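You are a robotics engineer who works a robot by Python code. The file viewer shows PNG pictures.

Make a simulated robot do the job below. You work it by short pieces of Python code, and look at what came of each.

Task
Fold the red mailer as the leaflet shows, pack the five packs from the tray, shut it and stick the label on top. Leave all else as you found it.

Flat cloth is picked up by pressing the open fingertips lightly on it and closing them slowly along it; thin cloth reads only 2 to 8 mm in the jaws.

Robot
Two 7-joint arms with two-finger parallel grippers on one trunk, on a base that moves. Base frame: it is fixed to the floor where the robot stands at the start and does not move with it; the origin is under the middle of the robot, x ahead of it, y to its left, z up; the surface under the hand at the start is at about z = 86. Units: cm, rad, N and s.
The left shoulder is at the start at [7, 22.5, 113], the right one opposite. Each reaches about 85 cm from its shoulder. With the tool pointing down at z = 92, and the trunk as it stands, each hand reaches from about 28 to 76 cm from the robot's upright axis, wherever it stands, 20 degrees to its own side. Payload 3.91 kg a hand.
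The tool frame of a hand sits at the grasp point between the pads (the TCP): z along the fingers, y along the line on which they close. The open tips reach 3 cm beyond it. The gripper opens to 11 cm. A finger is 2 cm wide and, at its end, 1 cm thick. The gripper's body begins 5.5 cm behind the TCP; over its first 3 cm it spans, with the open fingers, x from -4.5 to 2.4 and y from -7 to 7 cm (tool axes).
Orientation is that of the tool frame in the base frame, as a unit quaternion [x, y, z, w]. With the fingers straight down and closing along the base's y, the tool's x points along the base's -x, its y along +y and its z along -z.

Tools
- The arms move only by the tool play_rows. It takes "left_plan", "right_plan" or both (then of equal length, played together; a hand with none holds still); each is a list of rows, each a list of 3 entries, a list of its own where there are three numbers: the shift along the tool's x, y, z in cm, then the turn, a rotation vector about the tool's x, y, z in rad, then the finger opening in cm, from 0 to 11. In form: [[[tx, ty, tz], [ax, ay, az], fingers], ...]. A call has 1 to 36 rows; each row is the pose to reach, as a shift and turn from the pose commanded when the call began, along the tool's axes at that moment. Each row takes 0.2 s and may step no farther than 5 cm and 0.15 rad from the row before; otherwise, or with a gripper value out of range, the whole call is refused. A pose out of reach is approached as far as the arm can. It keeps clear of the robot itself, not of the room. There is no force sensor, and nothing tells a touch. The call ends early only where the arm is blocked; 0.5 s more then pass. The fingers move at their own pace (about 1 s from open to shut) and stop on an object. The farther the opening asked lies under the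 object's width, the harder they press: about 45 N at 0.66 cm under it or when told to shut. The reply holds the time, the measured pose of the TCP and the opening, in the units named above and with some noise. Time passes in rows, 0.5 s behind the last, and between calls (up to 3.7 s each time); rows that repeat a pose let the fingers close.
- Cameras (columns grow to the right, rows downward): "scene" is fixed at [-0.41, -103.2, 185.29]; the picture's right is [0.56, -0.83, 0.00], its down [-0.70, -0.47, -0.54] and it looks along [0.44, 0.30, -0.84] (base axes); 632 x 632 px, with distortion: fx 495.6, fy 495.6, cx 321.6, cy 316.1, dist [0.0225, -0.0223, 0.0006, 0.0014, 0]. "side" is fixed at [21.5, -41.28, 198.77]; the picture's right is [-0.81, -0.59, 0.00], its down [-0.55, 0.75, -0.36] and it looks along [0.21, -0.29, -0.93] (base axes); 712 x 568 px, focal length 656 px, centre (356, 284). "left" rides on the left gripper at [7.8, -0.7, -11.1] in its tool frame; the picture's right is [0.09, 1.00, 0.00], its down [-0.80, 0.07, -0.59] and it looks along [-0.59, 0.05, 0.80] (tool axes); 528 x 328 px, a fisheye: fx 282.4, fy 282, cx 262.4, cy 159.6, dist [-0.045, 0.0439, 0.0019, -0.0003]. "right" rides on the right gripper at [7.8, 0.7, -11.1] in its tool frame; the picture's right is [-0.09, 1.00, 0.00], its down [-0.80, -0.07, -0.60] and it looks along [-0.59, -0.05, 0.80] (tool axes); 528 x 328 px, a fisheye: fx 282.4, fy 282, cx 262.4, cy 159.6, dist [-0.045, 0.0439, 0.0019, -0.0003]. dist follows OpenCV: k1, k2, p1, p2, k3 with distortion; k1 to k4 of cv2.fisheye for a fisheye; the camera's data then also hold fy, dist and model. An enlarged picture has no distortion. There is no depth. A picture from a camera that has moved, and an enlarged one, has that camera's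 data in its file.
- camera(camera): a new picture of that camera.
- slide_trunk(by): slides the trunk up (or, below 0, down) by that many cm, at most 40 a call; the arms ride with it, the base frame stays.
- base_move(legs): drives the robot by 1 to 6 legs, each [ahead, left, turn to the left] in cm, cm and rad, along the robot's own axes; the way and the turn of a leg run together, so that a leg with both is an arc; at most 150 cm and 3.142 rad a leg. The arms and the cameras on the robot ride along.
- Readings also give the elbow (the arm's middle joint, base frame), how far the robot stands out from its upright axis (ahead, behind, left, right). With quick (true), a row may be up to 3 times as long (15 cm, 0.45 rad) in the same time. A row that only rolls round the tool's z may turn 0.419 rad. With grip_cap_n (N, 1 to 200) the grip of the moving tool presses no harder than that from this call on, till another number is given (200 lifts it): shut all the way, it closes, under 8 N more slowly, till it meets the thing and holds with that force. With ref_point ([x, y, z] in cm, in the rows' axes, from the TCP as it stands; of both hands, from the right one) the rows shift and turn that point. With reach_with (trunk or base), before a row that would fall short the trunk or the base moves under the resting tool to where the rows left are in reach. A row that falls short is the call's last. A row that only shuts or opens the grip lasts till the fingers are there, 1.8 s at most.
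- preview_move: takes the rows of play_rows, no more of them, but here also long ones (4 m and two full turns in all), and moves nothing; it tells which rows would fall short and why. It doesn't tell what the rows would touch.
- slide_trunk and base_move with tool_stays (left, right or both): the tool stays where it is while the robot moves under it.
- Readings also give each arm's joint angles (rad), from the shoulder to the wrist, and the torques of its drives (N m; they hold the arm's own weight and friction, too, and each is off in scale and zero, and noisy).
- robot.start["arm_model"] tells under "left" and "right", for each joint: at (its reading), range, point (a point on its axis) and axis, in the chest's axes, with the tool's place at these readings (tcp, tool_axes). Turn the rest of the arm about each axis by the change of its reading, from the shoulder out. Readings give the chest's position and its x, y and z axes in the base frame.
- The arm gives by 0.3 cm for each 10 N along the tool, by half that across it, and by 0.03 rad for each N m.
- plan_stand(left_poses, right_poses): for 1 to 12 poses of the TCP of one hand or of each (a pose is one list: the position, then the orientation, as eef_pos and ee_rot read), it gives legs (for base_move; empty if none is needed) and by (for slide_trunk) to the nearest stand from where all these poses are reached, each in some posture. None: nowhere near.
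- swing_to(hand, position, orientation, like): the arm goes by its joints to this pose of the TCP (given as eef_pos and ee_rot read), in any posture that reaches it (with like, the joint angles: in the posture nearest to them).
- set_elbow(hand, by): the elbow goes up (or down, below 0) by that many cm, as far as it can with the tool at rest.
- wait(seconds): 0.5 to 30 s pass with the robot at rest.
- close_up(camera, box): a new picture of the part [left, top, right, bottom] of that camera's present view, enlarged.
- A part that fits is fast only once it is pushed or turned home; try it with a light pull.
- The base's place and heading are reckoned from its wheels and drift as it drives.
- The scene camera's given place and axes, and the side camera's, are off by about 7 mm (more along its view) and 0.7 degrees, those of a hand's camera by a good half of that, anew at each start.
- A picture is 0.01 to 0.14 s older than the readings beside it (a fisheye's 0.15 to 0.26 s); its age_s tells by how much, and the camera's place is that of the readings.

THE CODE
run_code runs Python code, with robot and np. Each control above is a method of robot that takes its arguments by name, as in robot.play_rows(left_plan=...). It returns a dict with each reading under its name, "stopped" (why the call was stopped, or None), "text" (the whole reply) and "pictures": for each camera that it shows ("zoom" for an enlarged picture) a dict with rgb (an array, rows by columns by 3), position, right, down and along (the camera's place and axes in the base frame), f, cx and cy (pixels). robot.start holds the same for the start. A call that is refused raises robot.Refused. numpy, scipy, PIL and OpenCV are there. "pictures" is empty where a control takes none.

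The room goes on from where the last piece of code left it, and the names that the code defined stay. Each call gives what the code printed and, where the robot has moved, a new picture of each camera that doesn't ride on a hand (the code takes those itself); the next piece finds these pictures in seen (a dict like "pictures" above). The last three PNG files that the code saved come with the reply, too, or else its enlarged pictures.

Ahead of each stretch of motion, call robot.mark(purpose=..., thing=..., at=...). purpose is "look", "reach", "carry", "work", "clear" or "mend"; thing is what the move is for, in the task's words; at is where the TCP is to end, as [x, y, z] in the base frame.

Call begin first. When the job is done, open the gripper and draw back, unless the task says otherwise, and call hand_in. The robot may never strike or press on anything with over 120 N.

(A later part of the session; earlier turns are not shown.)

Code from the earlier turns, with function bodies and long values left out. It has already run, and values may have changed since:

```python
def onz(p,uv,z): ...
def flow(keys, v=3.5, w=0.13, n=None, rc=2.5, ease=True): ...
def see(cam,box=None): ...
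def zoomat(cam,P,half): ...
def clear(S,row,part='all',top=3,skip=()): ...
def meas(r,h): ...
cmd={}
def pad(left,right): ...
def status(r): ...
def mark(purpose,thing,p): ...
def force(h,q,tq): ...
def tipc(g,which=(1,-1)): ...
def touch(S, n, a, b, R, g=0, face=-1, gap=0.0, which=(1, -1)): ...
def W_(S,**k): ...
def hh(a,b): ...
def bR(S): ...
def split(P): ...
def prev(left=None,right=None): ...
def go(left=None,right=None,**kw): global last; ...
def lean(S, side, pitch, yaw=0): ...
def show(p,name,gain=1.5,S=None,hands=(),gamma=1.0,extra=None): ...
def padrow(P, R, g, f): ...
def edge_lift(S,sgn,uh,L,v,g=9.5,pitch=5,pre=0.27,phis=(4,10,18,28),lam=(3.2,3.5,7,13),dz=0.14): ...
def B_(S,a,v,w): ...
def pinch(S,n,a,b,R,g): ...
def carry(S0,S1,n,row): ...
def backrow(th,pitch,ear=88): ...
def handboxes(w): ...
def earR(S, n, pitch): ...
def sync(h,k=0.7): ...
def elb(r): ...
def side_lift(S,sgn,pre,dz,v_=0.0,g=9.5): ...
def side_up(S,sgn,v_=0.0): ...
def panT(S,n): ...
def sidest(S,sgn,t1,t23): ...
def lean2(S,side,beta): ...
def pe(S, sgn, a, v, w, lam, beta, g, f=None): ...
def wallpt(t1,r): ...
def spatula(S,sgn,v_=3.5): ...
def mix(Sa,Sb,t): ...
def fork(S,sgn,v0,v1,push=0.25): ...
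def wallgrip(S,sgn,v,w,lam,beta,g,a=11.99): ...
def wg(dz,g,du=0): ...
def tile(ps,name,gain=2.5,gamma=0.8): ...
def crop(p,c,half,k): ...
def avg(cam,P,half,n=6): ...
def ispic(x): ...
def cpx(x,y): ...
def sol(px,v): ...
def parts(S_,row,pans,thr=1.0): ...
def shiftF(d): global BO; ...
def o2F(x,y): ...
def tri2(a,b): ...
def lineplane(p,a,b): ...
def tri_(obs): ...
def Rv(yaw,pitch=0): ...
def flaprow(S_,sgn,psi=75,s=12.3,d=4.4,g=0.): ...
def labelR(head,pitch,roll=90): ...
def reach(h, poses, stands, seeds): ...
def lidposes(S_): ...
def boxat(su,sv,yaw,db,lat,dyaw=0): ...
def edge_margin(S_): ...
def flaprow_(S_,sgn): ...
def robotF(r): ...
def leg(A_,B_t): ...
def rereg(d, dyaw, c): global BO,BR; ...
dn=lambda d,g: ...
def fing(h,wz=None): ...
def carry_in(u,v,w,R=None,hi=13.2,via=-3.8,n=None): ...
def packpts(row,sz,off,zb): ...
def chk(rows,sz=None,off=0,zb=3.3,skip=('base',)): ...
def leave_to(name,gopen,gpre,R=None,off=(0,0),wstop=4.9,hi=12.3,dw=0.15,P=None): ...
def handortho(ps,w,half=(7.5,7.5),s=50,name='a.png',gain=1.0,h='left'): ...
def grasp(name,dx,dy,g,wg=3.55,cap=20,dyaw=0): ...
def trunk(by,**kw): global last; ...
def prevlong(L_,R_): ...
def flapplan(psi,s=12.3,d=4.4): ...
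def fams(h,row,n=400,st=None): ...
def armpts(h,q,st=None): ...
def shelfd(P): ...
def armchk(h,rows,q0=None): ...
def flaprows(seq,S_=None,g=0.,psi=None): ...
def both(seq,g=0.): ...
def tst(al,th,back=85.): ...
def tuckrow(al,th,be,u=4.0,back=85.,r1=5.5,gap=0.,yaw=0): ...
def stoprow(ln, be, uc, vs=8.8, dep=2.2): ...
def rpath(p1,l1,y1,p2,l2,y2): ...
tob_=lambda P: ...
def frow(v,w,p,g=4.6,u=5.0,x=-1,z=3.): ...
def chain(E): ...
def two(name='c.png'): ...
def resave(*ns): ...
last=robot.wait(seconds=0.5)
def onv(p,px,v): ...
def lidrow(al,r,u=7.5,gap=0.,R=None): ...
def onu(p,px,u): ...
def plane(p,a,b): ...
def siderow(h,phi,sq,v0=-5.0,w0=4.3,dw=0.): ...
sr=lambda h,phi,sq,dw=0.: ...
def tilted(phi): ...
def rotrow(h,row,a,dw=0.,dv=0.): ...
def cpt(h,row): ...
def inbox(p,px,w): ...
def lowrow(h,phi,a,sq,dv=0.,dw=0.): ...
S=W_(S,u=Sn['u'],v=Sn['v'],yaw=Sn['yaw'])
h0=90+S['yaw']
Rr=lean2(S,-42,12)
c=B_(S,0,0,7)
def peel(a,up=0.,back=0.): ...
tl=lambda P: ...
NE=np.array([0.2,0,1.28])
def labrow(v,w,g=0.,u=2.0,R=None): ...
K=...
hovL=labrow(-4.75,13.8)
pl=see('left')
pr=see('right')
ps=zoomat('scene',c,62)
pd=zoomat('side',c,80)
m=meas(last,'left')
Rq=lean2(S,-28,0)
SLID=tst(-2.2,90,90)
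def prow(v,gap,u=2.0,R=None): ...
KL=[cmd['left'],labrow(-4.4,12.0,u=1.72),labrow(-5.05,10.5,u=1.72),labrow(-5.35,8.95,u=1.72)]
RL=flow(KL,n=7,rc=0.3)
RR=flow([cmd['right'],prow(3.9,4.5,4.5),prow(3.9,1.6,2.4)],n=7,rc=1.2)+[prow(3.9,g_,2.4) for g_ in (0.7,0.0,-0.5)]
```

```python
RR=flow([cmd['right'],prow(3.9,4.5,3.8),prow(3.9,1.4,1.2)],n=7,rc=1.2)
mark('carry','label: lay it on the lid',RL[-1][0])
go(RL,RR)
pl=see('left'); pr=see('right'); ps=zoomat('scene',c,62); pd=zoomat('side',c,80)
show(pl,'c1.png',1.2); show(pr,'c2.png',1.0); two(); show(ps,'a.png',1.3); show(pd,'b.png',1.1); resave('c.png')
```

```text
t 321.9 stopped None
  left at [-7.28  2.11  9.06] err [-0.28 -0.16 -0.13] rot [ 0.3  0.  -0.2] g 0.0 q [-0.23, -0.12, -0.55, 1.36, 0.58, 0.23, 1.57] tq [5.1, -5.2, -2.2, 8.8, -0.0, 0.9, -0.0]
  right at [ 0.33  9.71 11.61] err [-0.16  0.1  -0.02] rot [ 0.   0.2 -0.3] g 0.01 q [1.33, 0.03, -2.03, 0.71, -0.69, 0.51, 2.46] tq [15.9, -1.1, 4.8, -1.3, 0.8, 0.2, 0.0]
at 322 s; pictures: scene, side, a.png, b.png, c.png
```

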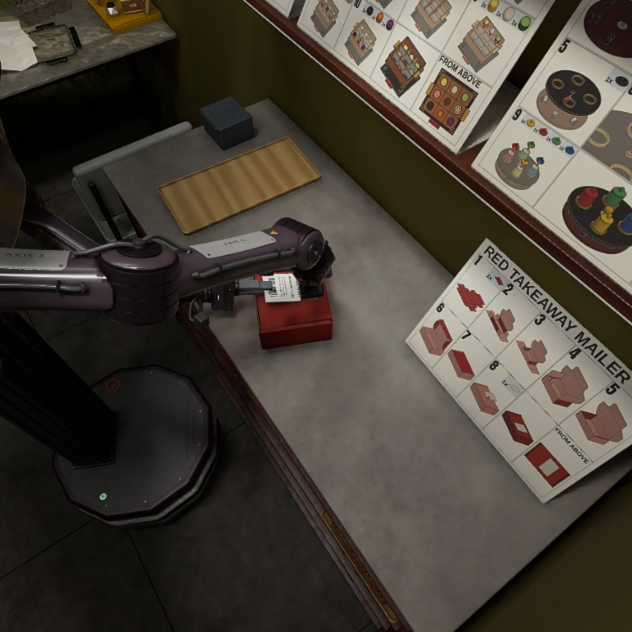

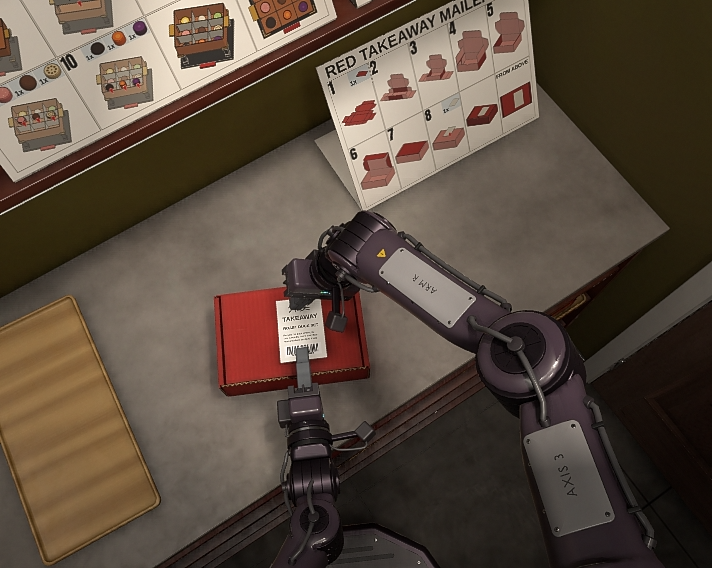

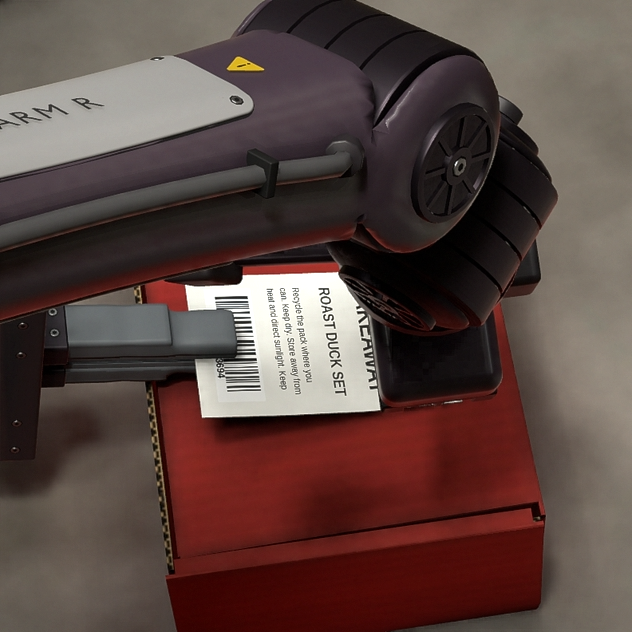

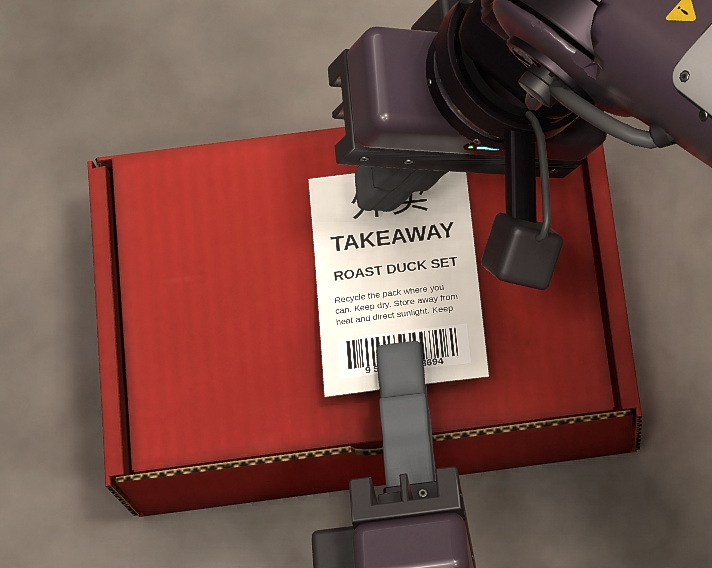

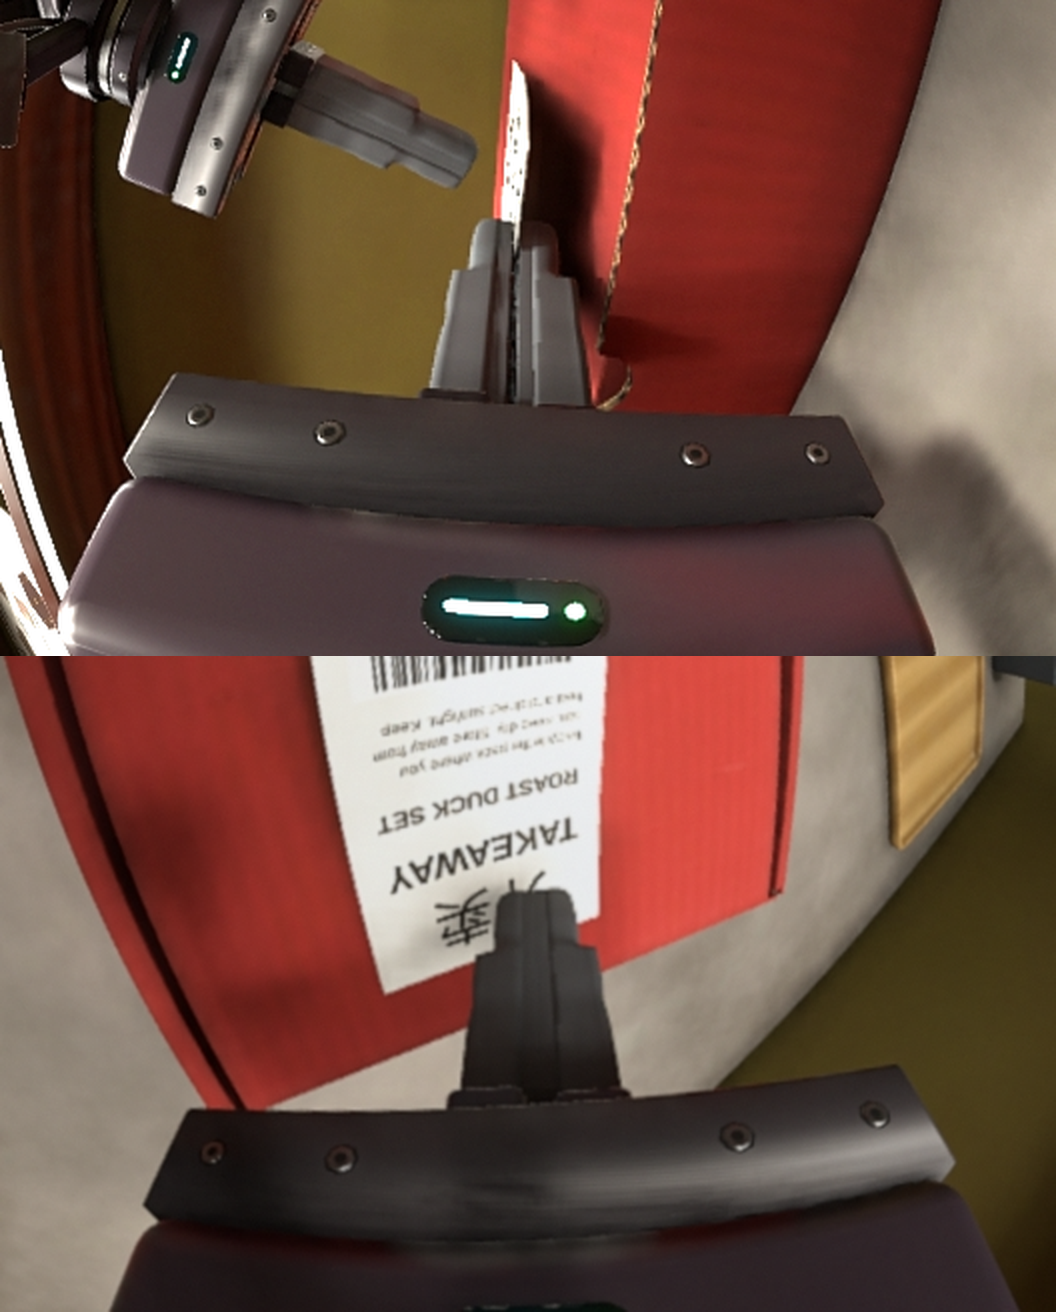

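```python
print('far L',np.round(tob_(onz(pd,(308,179),7.2)),2),'near',np.round(tob_(onz(pd,(324,396),8.8)),2),np.round(tob_(onz(pd,(489,376),8.8)),2))
RR=[prow(3.9,g_,1.2) for g_ in (0.6,-0.05,-0.6)]
tqr=np.array(last['right_joint torques'])
mark('work','label: press its far end on',RR[-1][0])
go(None,RR)
F_=force('right',last['right_joint angles'],np.array(last['right_joint torques'])-tqr); print(F_)
pl=see('left'); pd=zoomat('side',c,80); show(pl,'a.png',1.2); show(pd,'b.png',1.1)
```

```text
far L [-1.86  5.58  7.2 ] near [-1.9  -5.68  8.8 ] [ 5.72 -5.75  8.8 ]
t 322.9 stopped None
  left at [-7.2  2.1  9.1] err [-0.21 -0.17 -0.09] rot [ 0.1 -0.  -0.2] g 0.0 q [-0.23, -0.12, -0.54, 1.35, 0.58, 0.23, 1.58] tq [4.2, -5.3, -2.7, 7.8, 0.1, 1.1, -0.1]
  right at [ 0.53  9.94 10.32] err [-0.01  0.27  0.69] rot [ 0.2  0.2 -0.2] g 0.01 q [1.28, -0.02, -2.06, 0.61, -0.67, 0.55, 2.44] tq [12.3, -1.1, 1.5, -1.9, 0.2, -0.8, -0.0]
(array([ -1.1,   2.9, -10.4]), array([-0.5,  0.8,  1.2,  0.3,  0.3, -0.1,  0. ]))
at 323 s; pictures: scene, side, a.png, b.png
```

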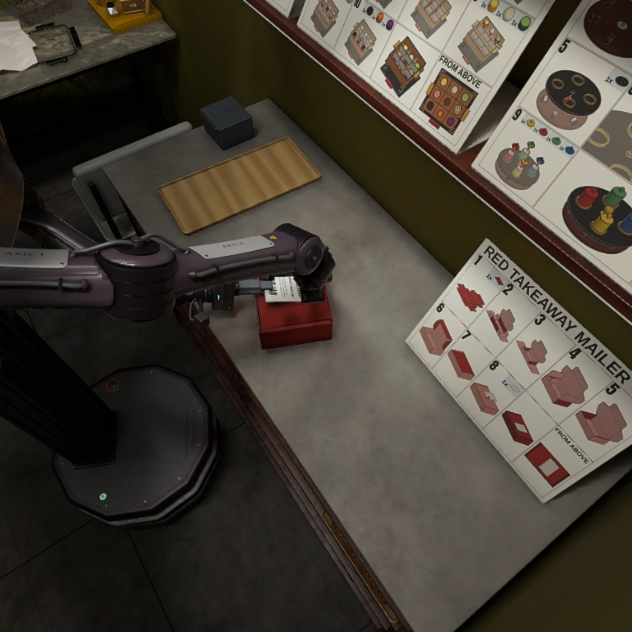

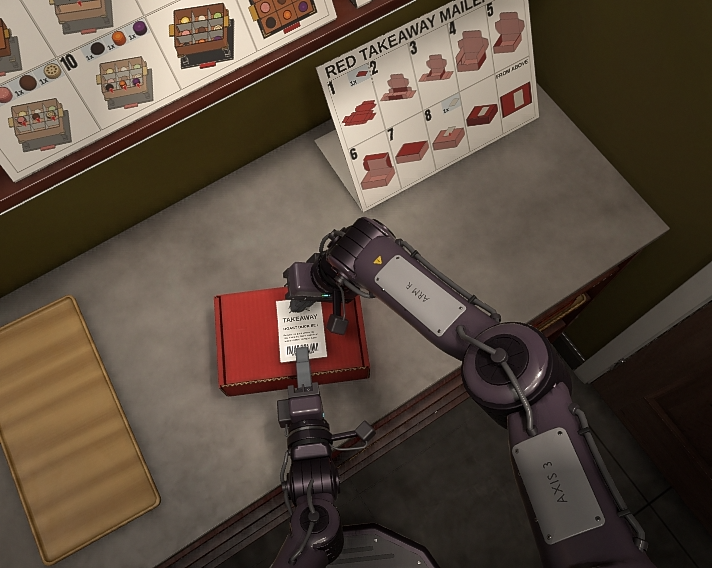

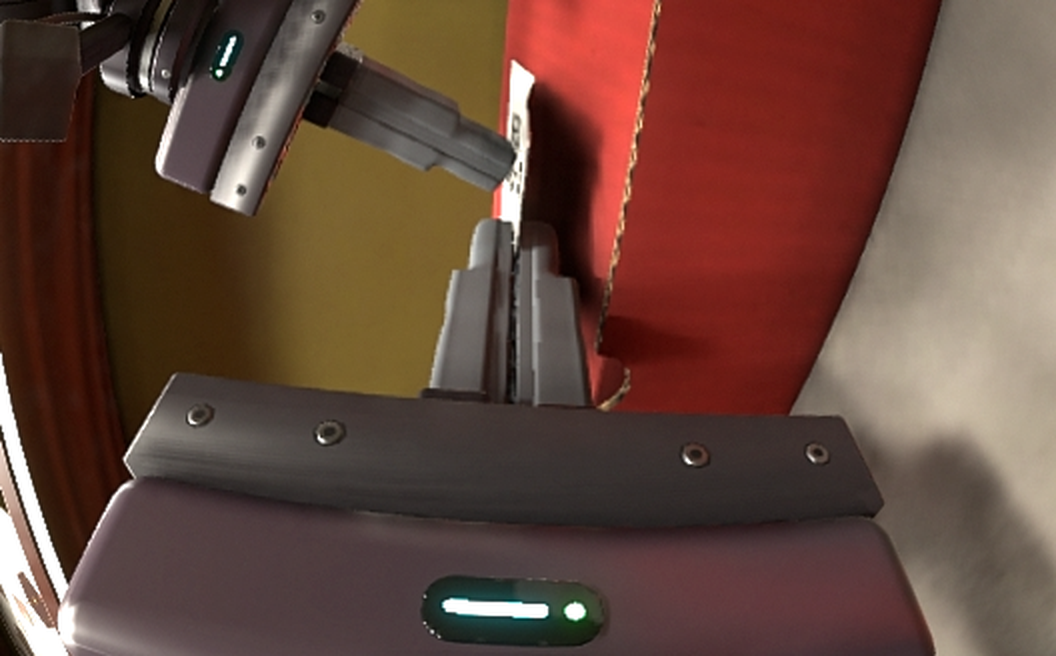

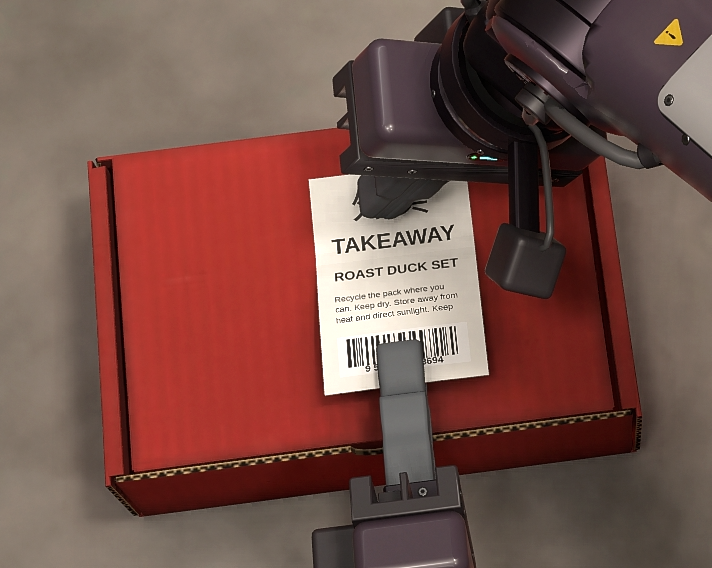

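```python
p0,R0,_=cmd['left']; z0=R0[:,2]
RL=[(p0,R0,0.7),(p0-z0*0.8,R0,0.7),(p0-z0*2.0,R0,0.7),(p0-z0*3.3+[0,0,0.3],R0,0.8)]
endL=(labrow(-12.5,19,u=-19)[0],labelR(h0+8,72,-80),6.)
RL+=flow([RL[-1],(labrow(-11,12.5,u=-2)[0],R0,2.5),endL],v=3.2,rc=2)
prev(RL); print(armchk('left',RL)); print([clear(SLID,r_,top=1)[0] for r_ in RL]); print([hh(r_,cmd['right']) for r_ in RL])
```

```text
13 rows: every row is in reach
[(47.1, 0.27), (47.5, 0.27), (48.2, 0.29), (48.8, 0.32), (48.3, 0.38), (47.7, 0.44), (46.5, 0.51), (45.0, 0.57), (43.5, 0.63), (42.1, 0.56), (40.7, 0.5), (39.4, 0.45), (38.3, 0.41)]
[('front', 0.47), ('front', 0.46), ('front', 0.64), ('front', 1.2), ('front', 1.84), ('front', 2.92), ('front', 3.86), ('front', 4.63), ('front', 5.42), ('wL', 6.19), ('wL', 7.17), ('wL', 8.77), ('sL', 10.67)]
[5.9, 6.4, 7.3, 8.3, 8.3, 8.7, 10.1, 12.2, 13.8, 15.8, 17.9, 19.1, 20.4]
at 323 s; pictures: scene, side
```

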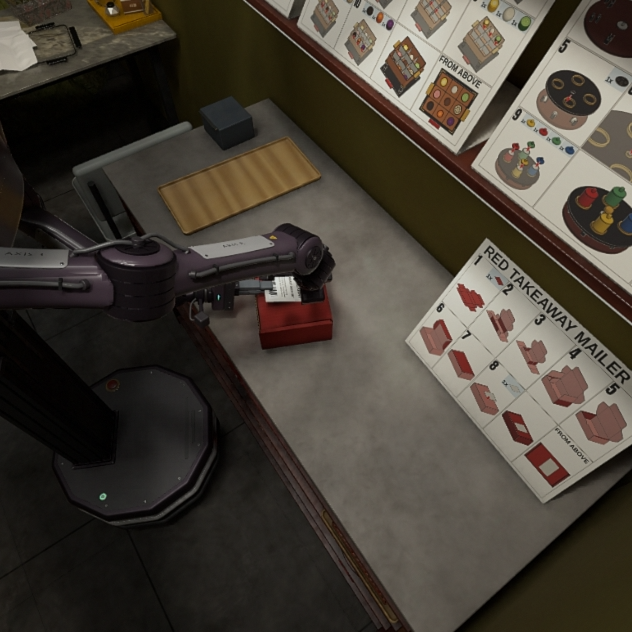

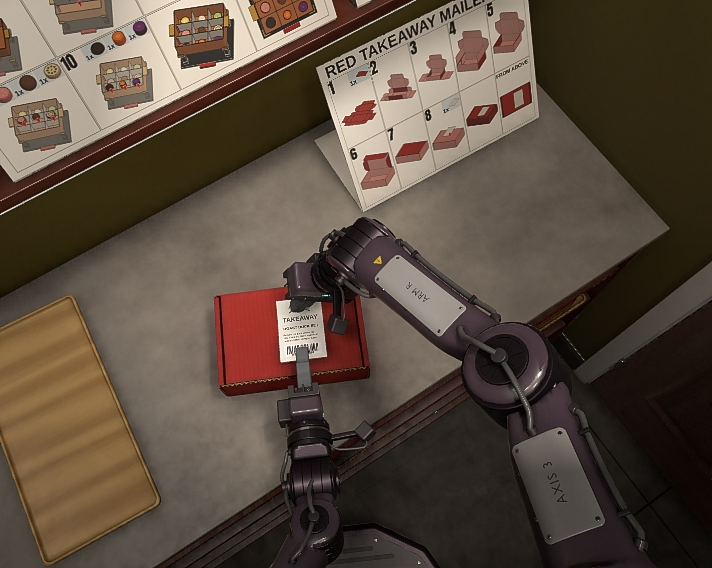

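```python
mark('clear','label: let go of its near end',RL[3][0])
go(RL[:4]); RLrest=RL[4:]
pl=see('left'); pr=see('right'); pd=zoomat('side',c,80); show(pl,'a.png',1.2); show(pd,'b.png',1.1); show(pr,'c.png',1.0)
```

```text
t 325.6 stopped None
  left at [-9.33 -0.21 10.04] err [-0.27  0.02 -0.08] rot [ 0.2  0.  -0.1] g 0.82 q [-0.32, -0.09, -0.57, 1.46, 0.6, 0.23, 1.55] tq [3.2, -5.0, -2.4, 8.5, -0.1, 1.0, 0.0]
  right at [ 0.45  9.88 10.15] err [-0.09  0.21  0.52] rot [ 0.3  0.2 -0.1] g 0.01 q [1.28, -0.02, -2.06, 0.6, -0.67, 0.56, 2.44] tq [11.7, -0.8, 1.6, -1.4, -0.1, -0.7, 0.0]
at 326 s; pictures: scene, side, a.png, b.png, c.png
```

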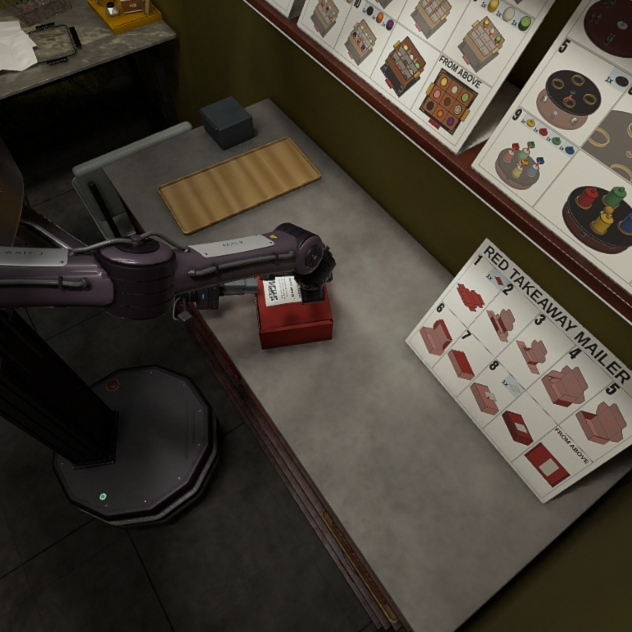

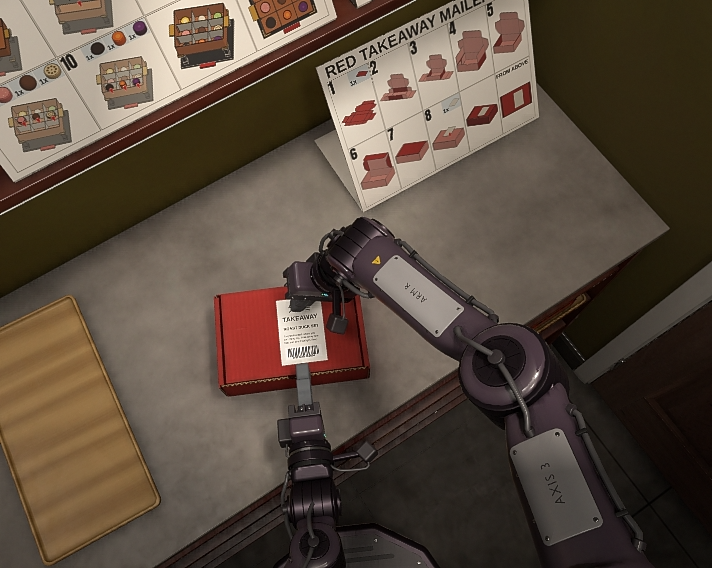

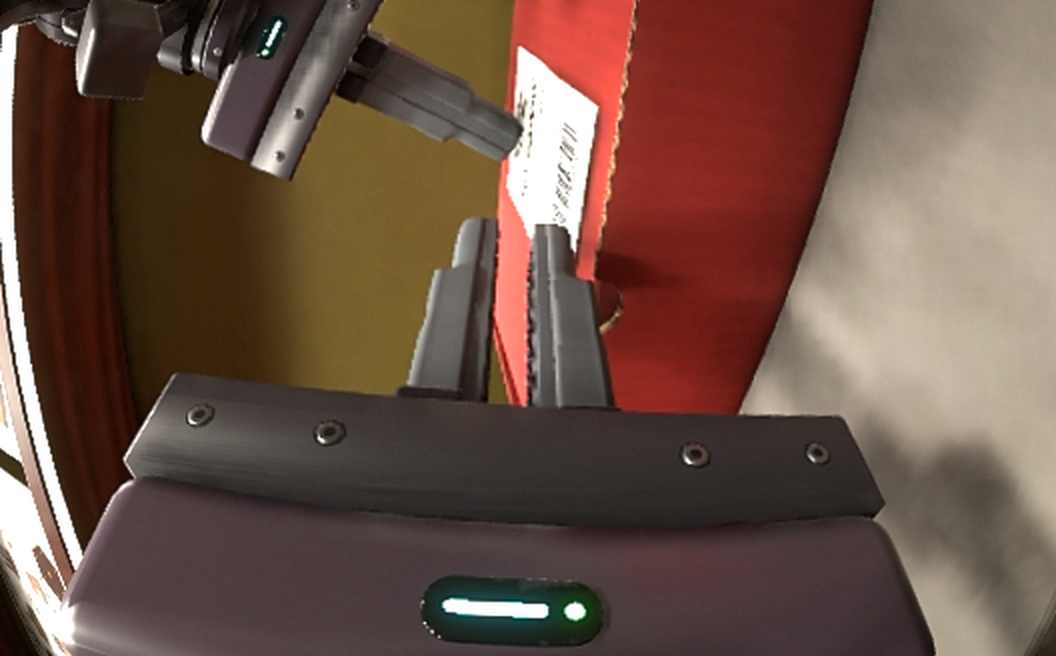

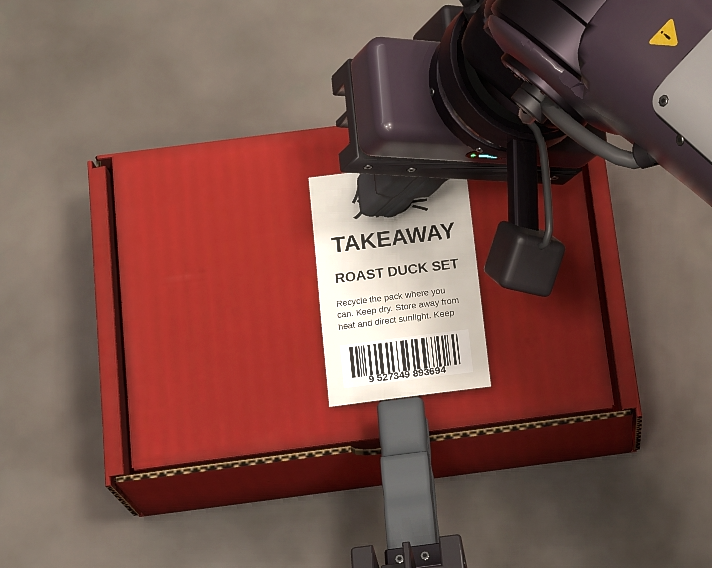

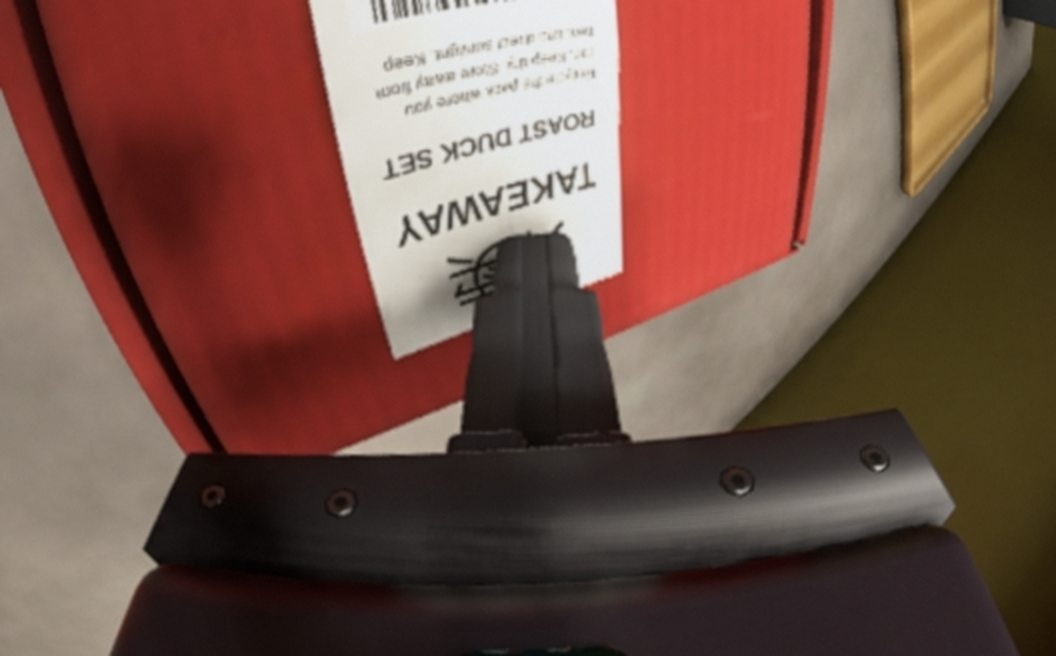

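```python
RR=[]
for v0,v1 in ((3.9,0.0),(0.0,-3.9)):
    RR+=[prow(v0-0.1,0.5,1.2),prow((v0+v1)/2,1.0,1.2),prow(v1+0.1,0.6,1.2),prow(v1,-0.2,1.2),prow(v1,-0.7,1.2),prow(v1,-0.8,1.2),prow(v1,-0.8,1.2)]
prev(RLrest,RR); print([hh(a,b) for a,b in zip(*pad(RLrest,RR))]); print(armchk('right',RR))
assert min(hh(a,b) for a,b in zip(*pad(RLrest,RR)))>4
mark('work','label: press it on along its length',RR[-1][0])
go(RLrest,RR)
print(force('right',last['right_joint angles'],np.array(last['right_joint torques'])-tqr))
pl=see('left'); pr=see('right'); pd=zoomat('side',c,80); show(pl,'a.png',1.2); show(pd,'b.png',1.1); show(pr,'c.png',1.0)
```

```text
14 rows: every row is in reach
[9.1, 9.1, 8.0, 9.0, 11.1, 13.3, 14.7, 16.0, 16.2, 15.3, 15.4, 15.5, 15.5, 15.5]
[(19.0, 0.39), (19.7, 0.49), (21.3, 0.55), (21.7, 0.54), (21.9, 0.53), (22.0, 0.53), (22.0, 0.53), (21.4, 0.56), (22.6, 0.6), (24.2, 0.6), (24.6, 0.61), (24.8, 0.61), (24.8, 0.61), (24.8, 0.61)]
t 328.5 stopped None
  left at [-27.44   9.72  19.16] err [ 0.09 -0.25 -0.08] rot [ 0.1 -0.1 -0.7] g 6.03 q [-0.66, 0.34, -0.31, 2.12, 0.56, -0.2, 1.56] tq [0.7, 0.7, 1.3, 8.6, 0.4, 0.8, -0.0]
  right at [-4.47  3.65  9.91] err [-0.05 -0.02  0.78] rot [ 0.4  0.1 -0.2] g 0.01 q [1.3, 0.25, -1.96, 1.15, -0.65, 0.23, 2.51] tq [8.8, -1.9, 2.4, -0.4, -0.1, -0.4, 0.0]
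(array([ -3.8,  -0.7, -13.2]), array([ 0.8, -0.7, -1.2, -0.2,  0.1,  0.4, -0. ]))
at 329 s; pictures: scene, side, a.png, b.png, c.png
```

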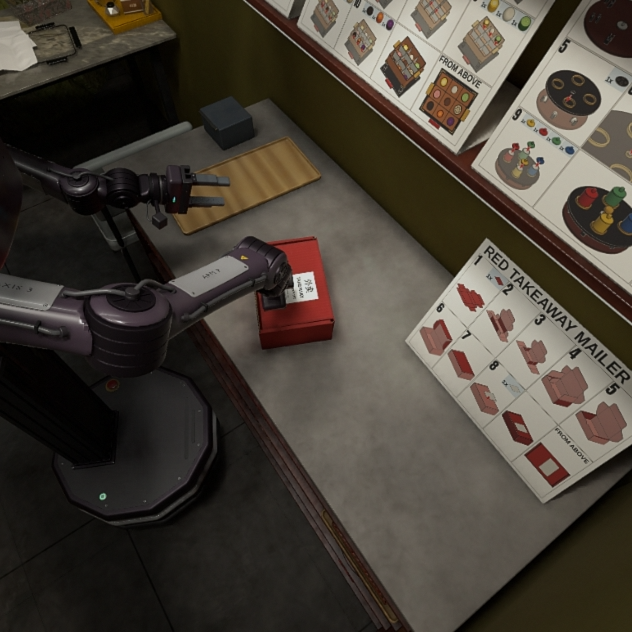

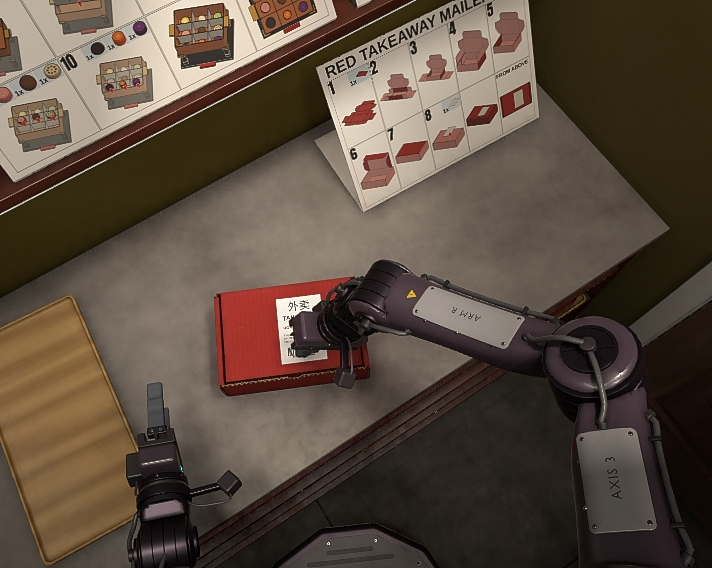

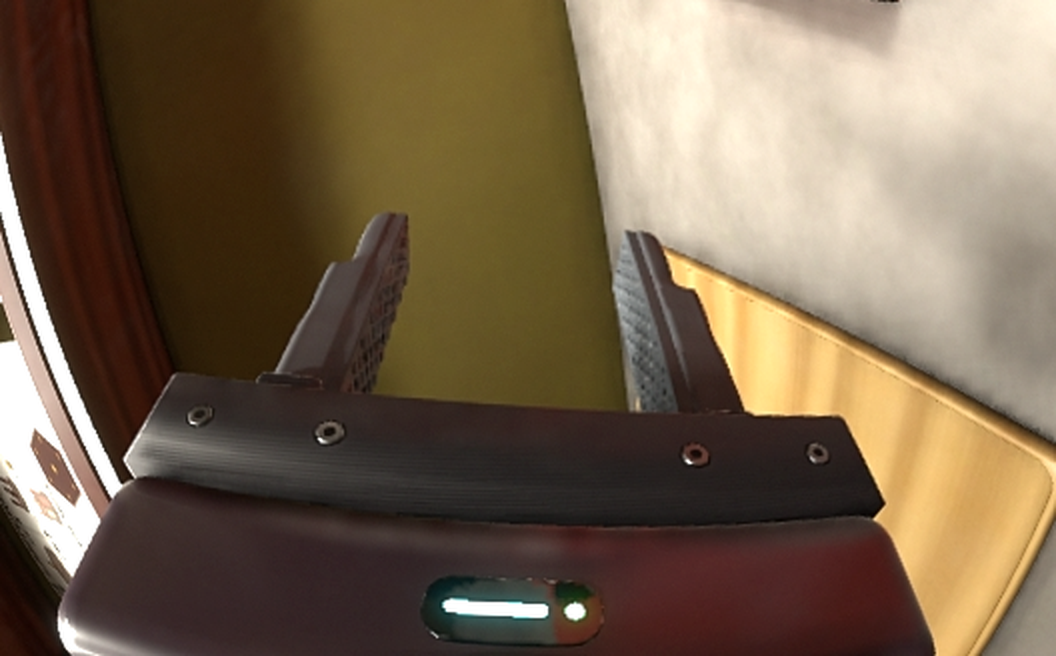

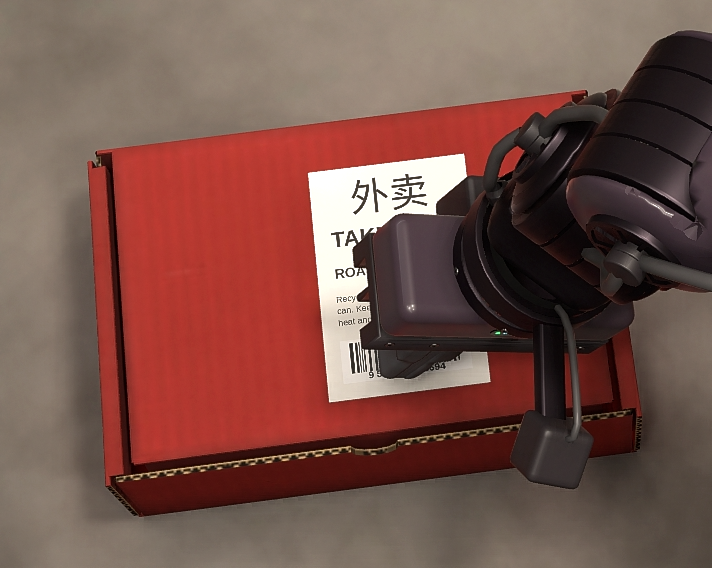

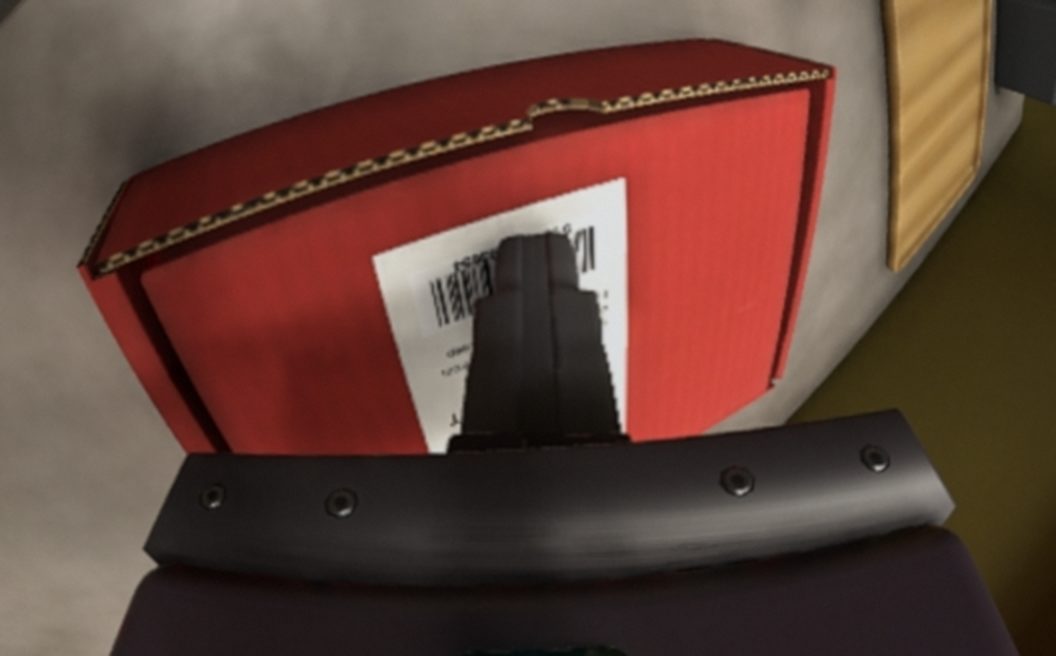

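```python
endR=(prow(-3.9,12,17)[0],Rr,6.)
RR=[prow(-3.9,0.6,1.2)]+flow([prow(-3.9,0.6,1.2),(prow(-3.9,5,3)[0],Rq,1.),endR],v=3.0,rc=2)
prev(None,RR); print(armchk('right',RR))
mark('clear','label and red mailer: draw back',endR[0])
go(None,RR)
pr=see('right'); ps=zoomat('scene',c,58); pd=zoomat('side',c,72); show(ps,'a.png',1.3); show(pd,'b.png',1.1); show(pr,'c.png',1.0)
```

```text
9 rows: every row is in reach
[(24.5, 0.49), (24.1, 0.5), (23.8, 0.52), (25.5, 0.55), (27.2, 0.58), (28.8, 0.63), (30.4, 0.66), (31.9, 0.69), (33.1, 0.71)]
t 331.4 stopped None
  left at [-27.39   9.76  19.1 ] err [ 0.13 -0.2  -0.14] rot [-0.   0.1 -0.7] g 6.03 q [-0.66, 0.34, -0.31, 2.11, 0.56, -0.19, 1.56] tq [0.8, 1.3, 1.4, 8.7, 0.4, 0.9, -0.0]
  right at [ 7.23 -6.82 22.06] err [-0.21 -0.04  0.14] rot [-0.3  0.2 -0.2] g 5.99 q [1.42, 0.97, -1.87, 1.71, -0.52, 0.26, 2.39] tq [11.8, -0.4, 7.6, 0.9, 1.4, 0.2, 0.1]
at 331 s; pictures: scene, side, a.png, b.png, c.png
```

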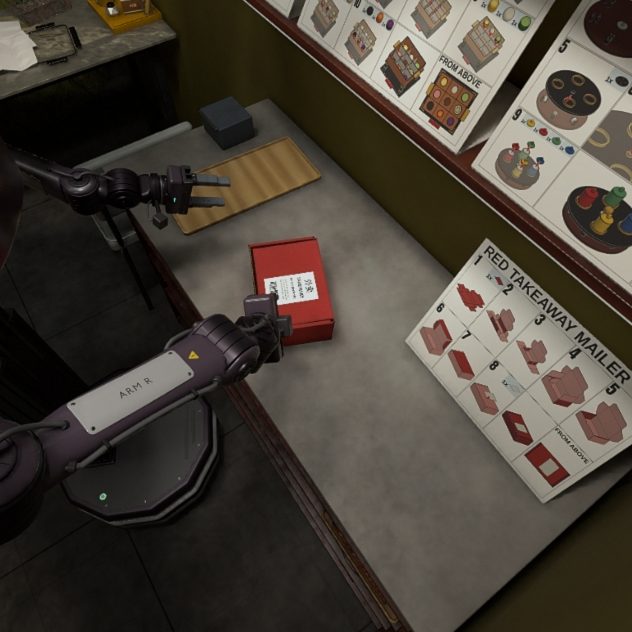

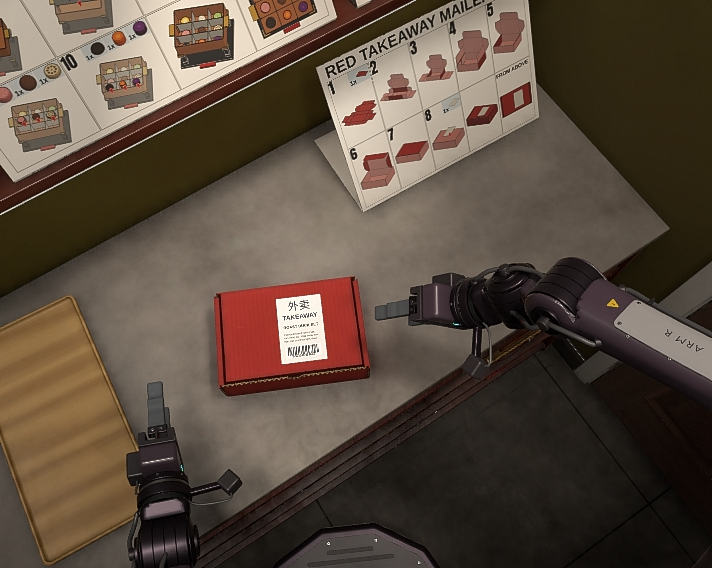

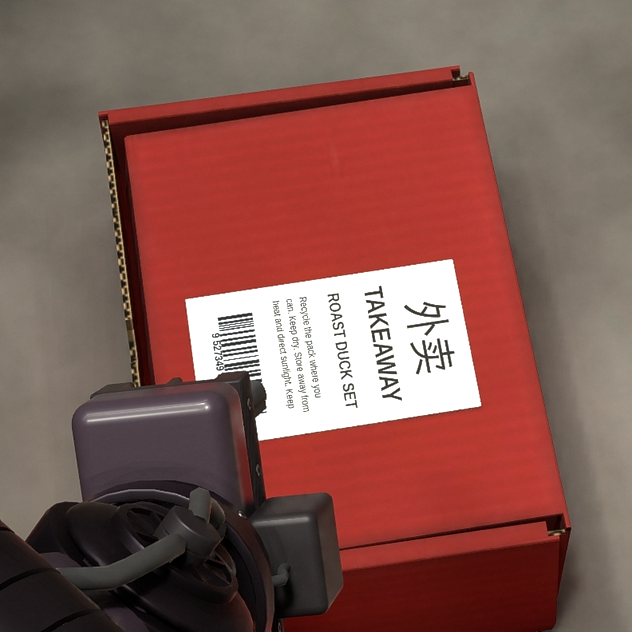

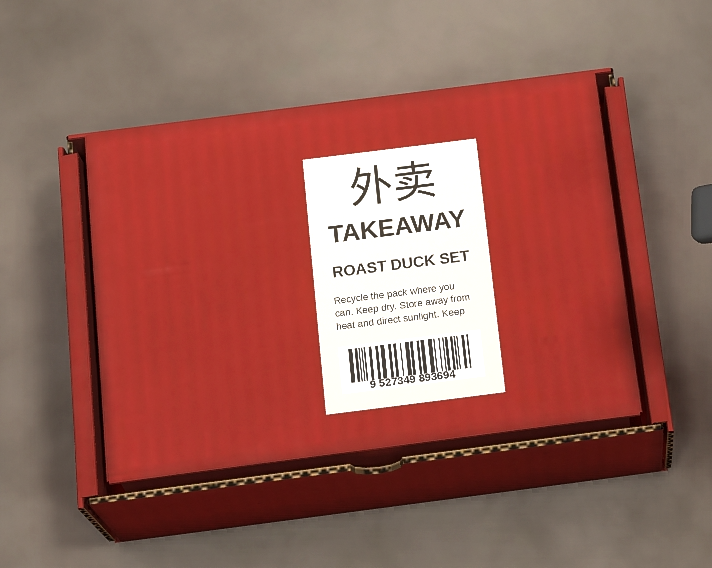

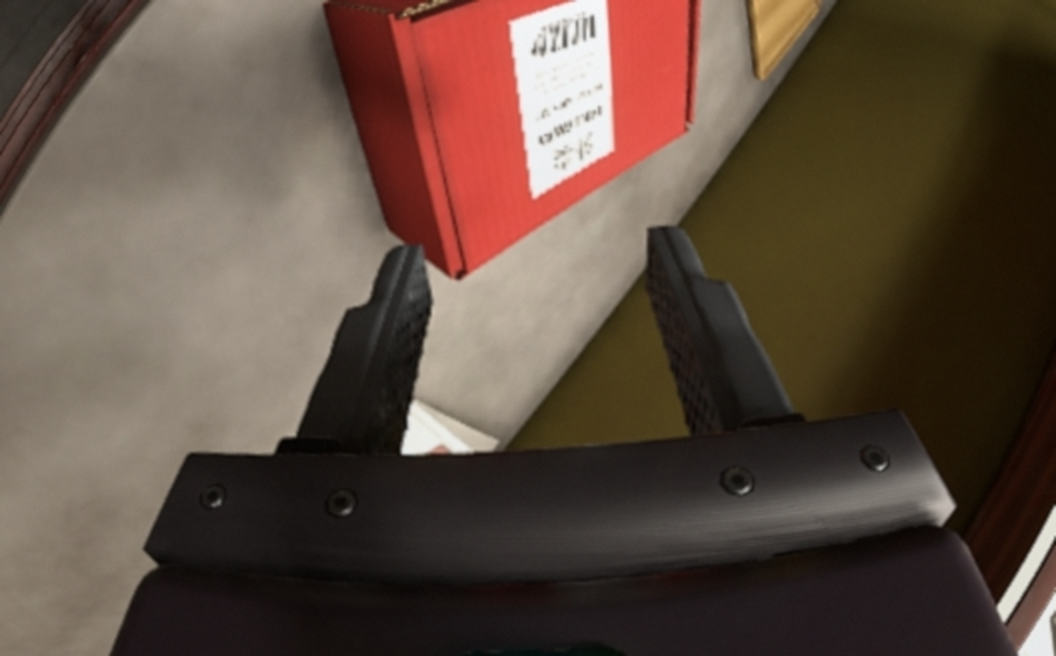

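```python
pd0=pd; ps0=ps
last=robot.wait(seconds=4)
ps=zoomat('scene',c,58); pd=zoomat('side',c,72)
a_=np.asarray(pd0['rgb'],float).mean(2); b_=np.asarray(pd['rgb'],float).mean(2)
import cv2
for nm,(x0,y0,x1,y1) in {'label':(290,125,520,425),'backL':(50,120,130,180),'backR':(570,55,640,115),'frontL':(70,460,150,550)}.items():
    print(nm,np.round(cv2.phaseCorrelate(a_[y0:y1,x0:x1].copy(),b_[y0:y1,x0:x1].copy())[0],2))
for nm,o in [('lab NL',[(ps,(186,299)),(pd,(326,414))]),('lab FL',[(ps,(453,260)),(pd,(303,159))]),('lab FR',[(ps,(481,407)),(pd,(476,139))]),
 ('lid FL',[(ps,(125,136)),(pd,(107,484))]),('back top L',[(ps,(472,73)),(pd,(67,136))]),('back top R',[(ps,(571,528)),(pd,(612,69))]),('side top BL',[(ps,(459,67)),(pd,(59,149))]),('side top BR',[(ps,(560,537)),(pd,(624,78))]),('side top FL',[(ps,(99,114)),(pd,(77,509))])]:
    P,r_=tri_(o); print(nm,np.round(tob_(P),2),r_)
z1=zoomat('scene',B_(S,11,7,5),20); z2=zoomat('scene',B_(S,-11,6,7),20); tile([z1,z2],'a.png',1.6,0.9)
z3=zoomat('side',B_(S,-10,6,7),18); z4=zoomat('side',B_(S,10,6,7),18); tile([z3,z4],'b.png',1.6,0.9); show(pd,'c.png',1.1)
```

```text
label [0. 0.]
backL [-0. -0.]
backR [0.05 0.02]
frontL [0.02 0.  ]
lab NL [-1.87 -5.43  6.89] [0.01, 0.01]
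lab FL [-1.81  5.95  7.2 ] [0.01, 0.01]
lab FR [5.77 5.89 7.2 ] [0.0, 0.0]
lid FL [-11.25  -7.13   6.67] [0.03, 0.03]
back top L [-11.99   8.45   7.05] [0.01, 0.01]
back top R [12.07  8.42  7.17] [0.05, 0.05]
side top BL [-12.37   7.91   7.09] [0.02, 0.02]
side top BR [12.53  7.87  7.35] [0.07, 0.07]
side top FL [-12.49  -8.1    6.91] [0.0, 0.0]
at 335 s; pictures: scene, side, a.png, b.png, c.png
```

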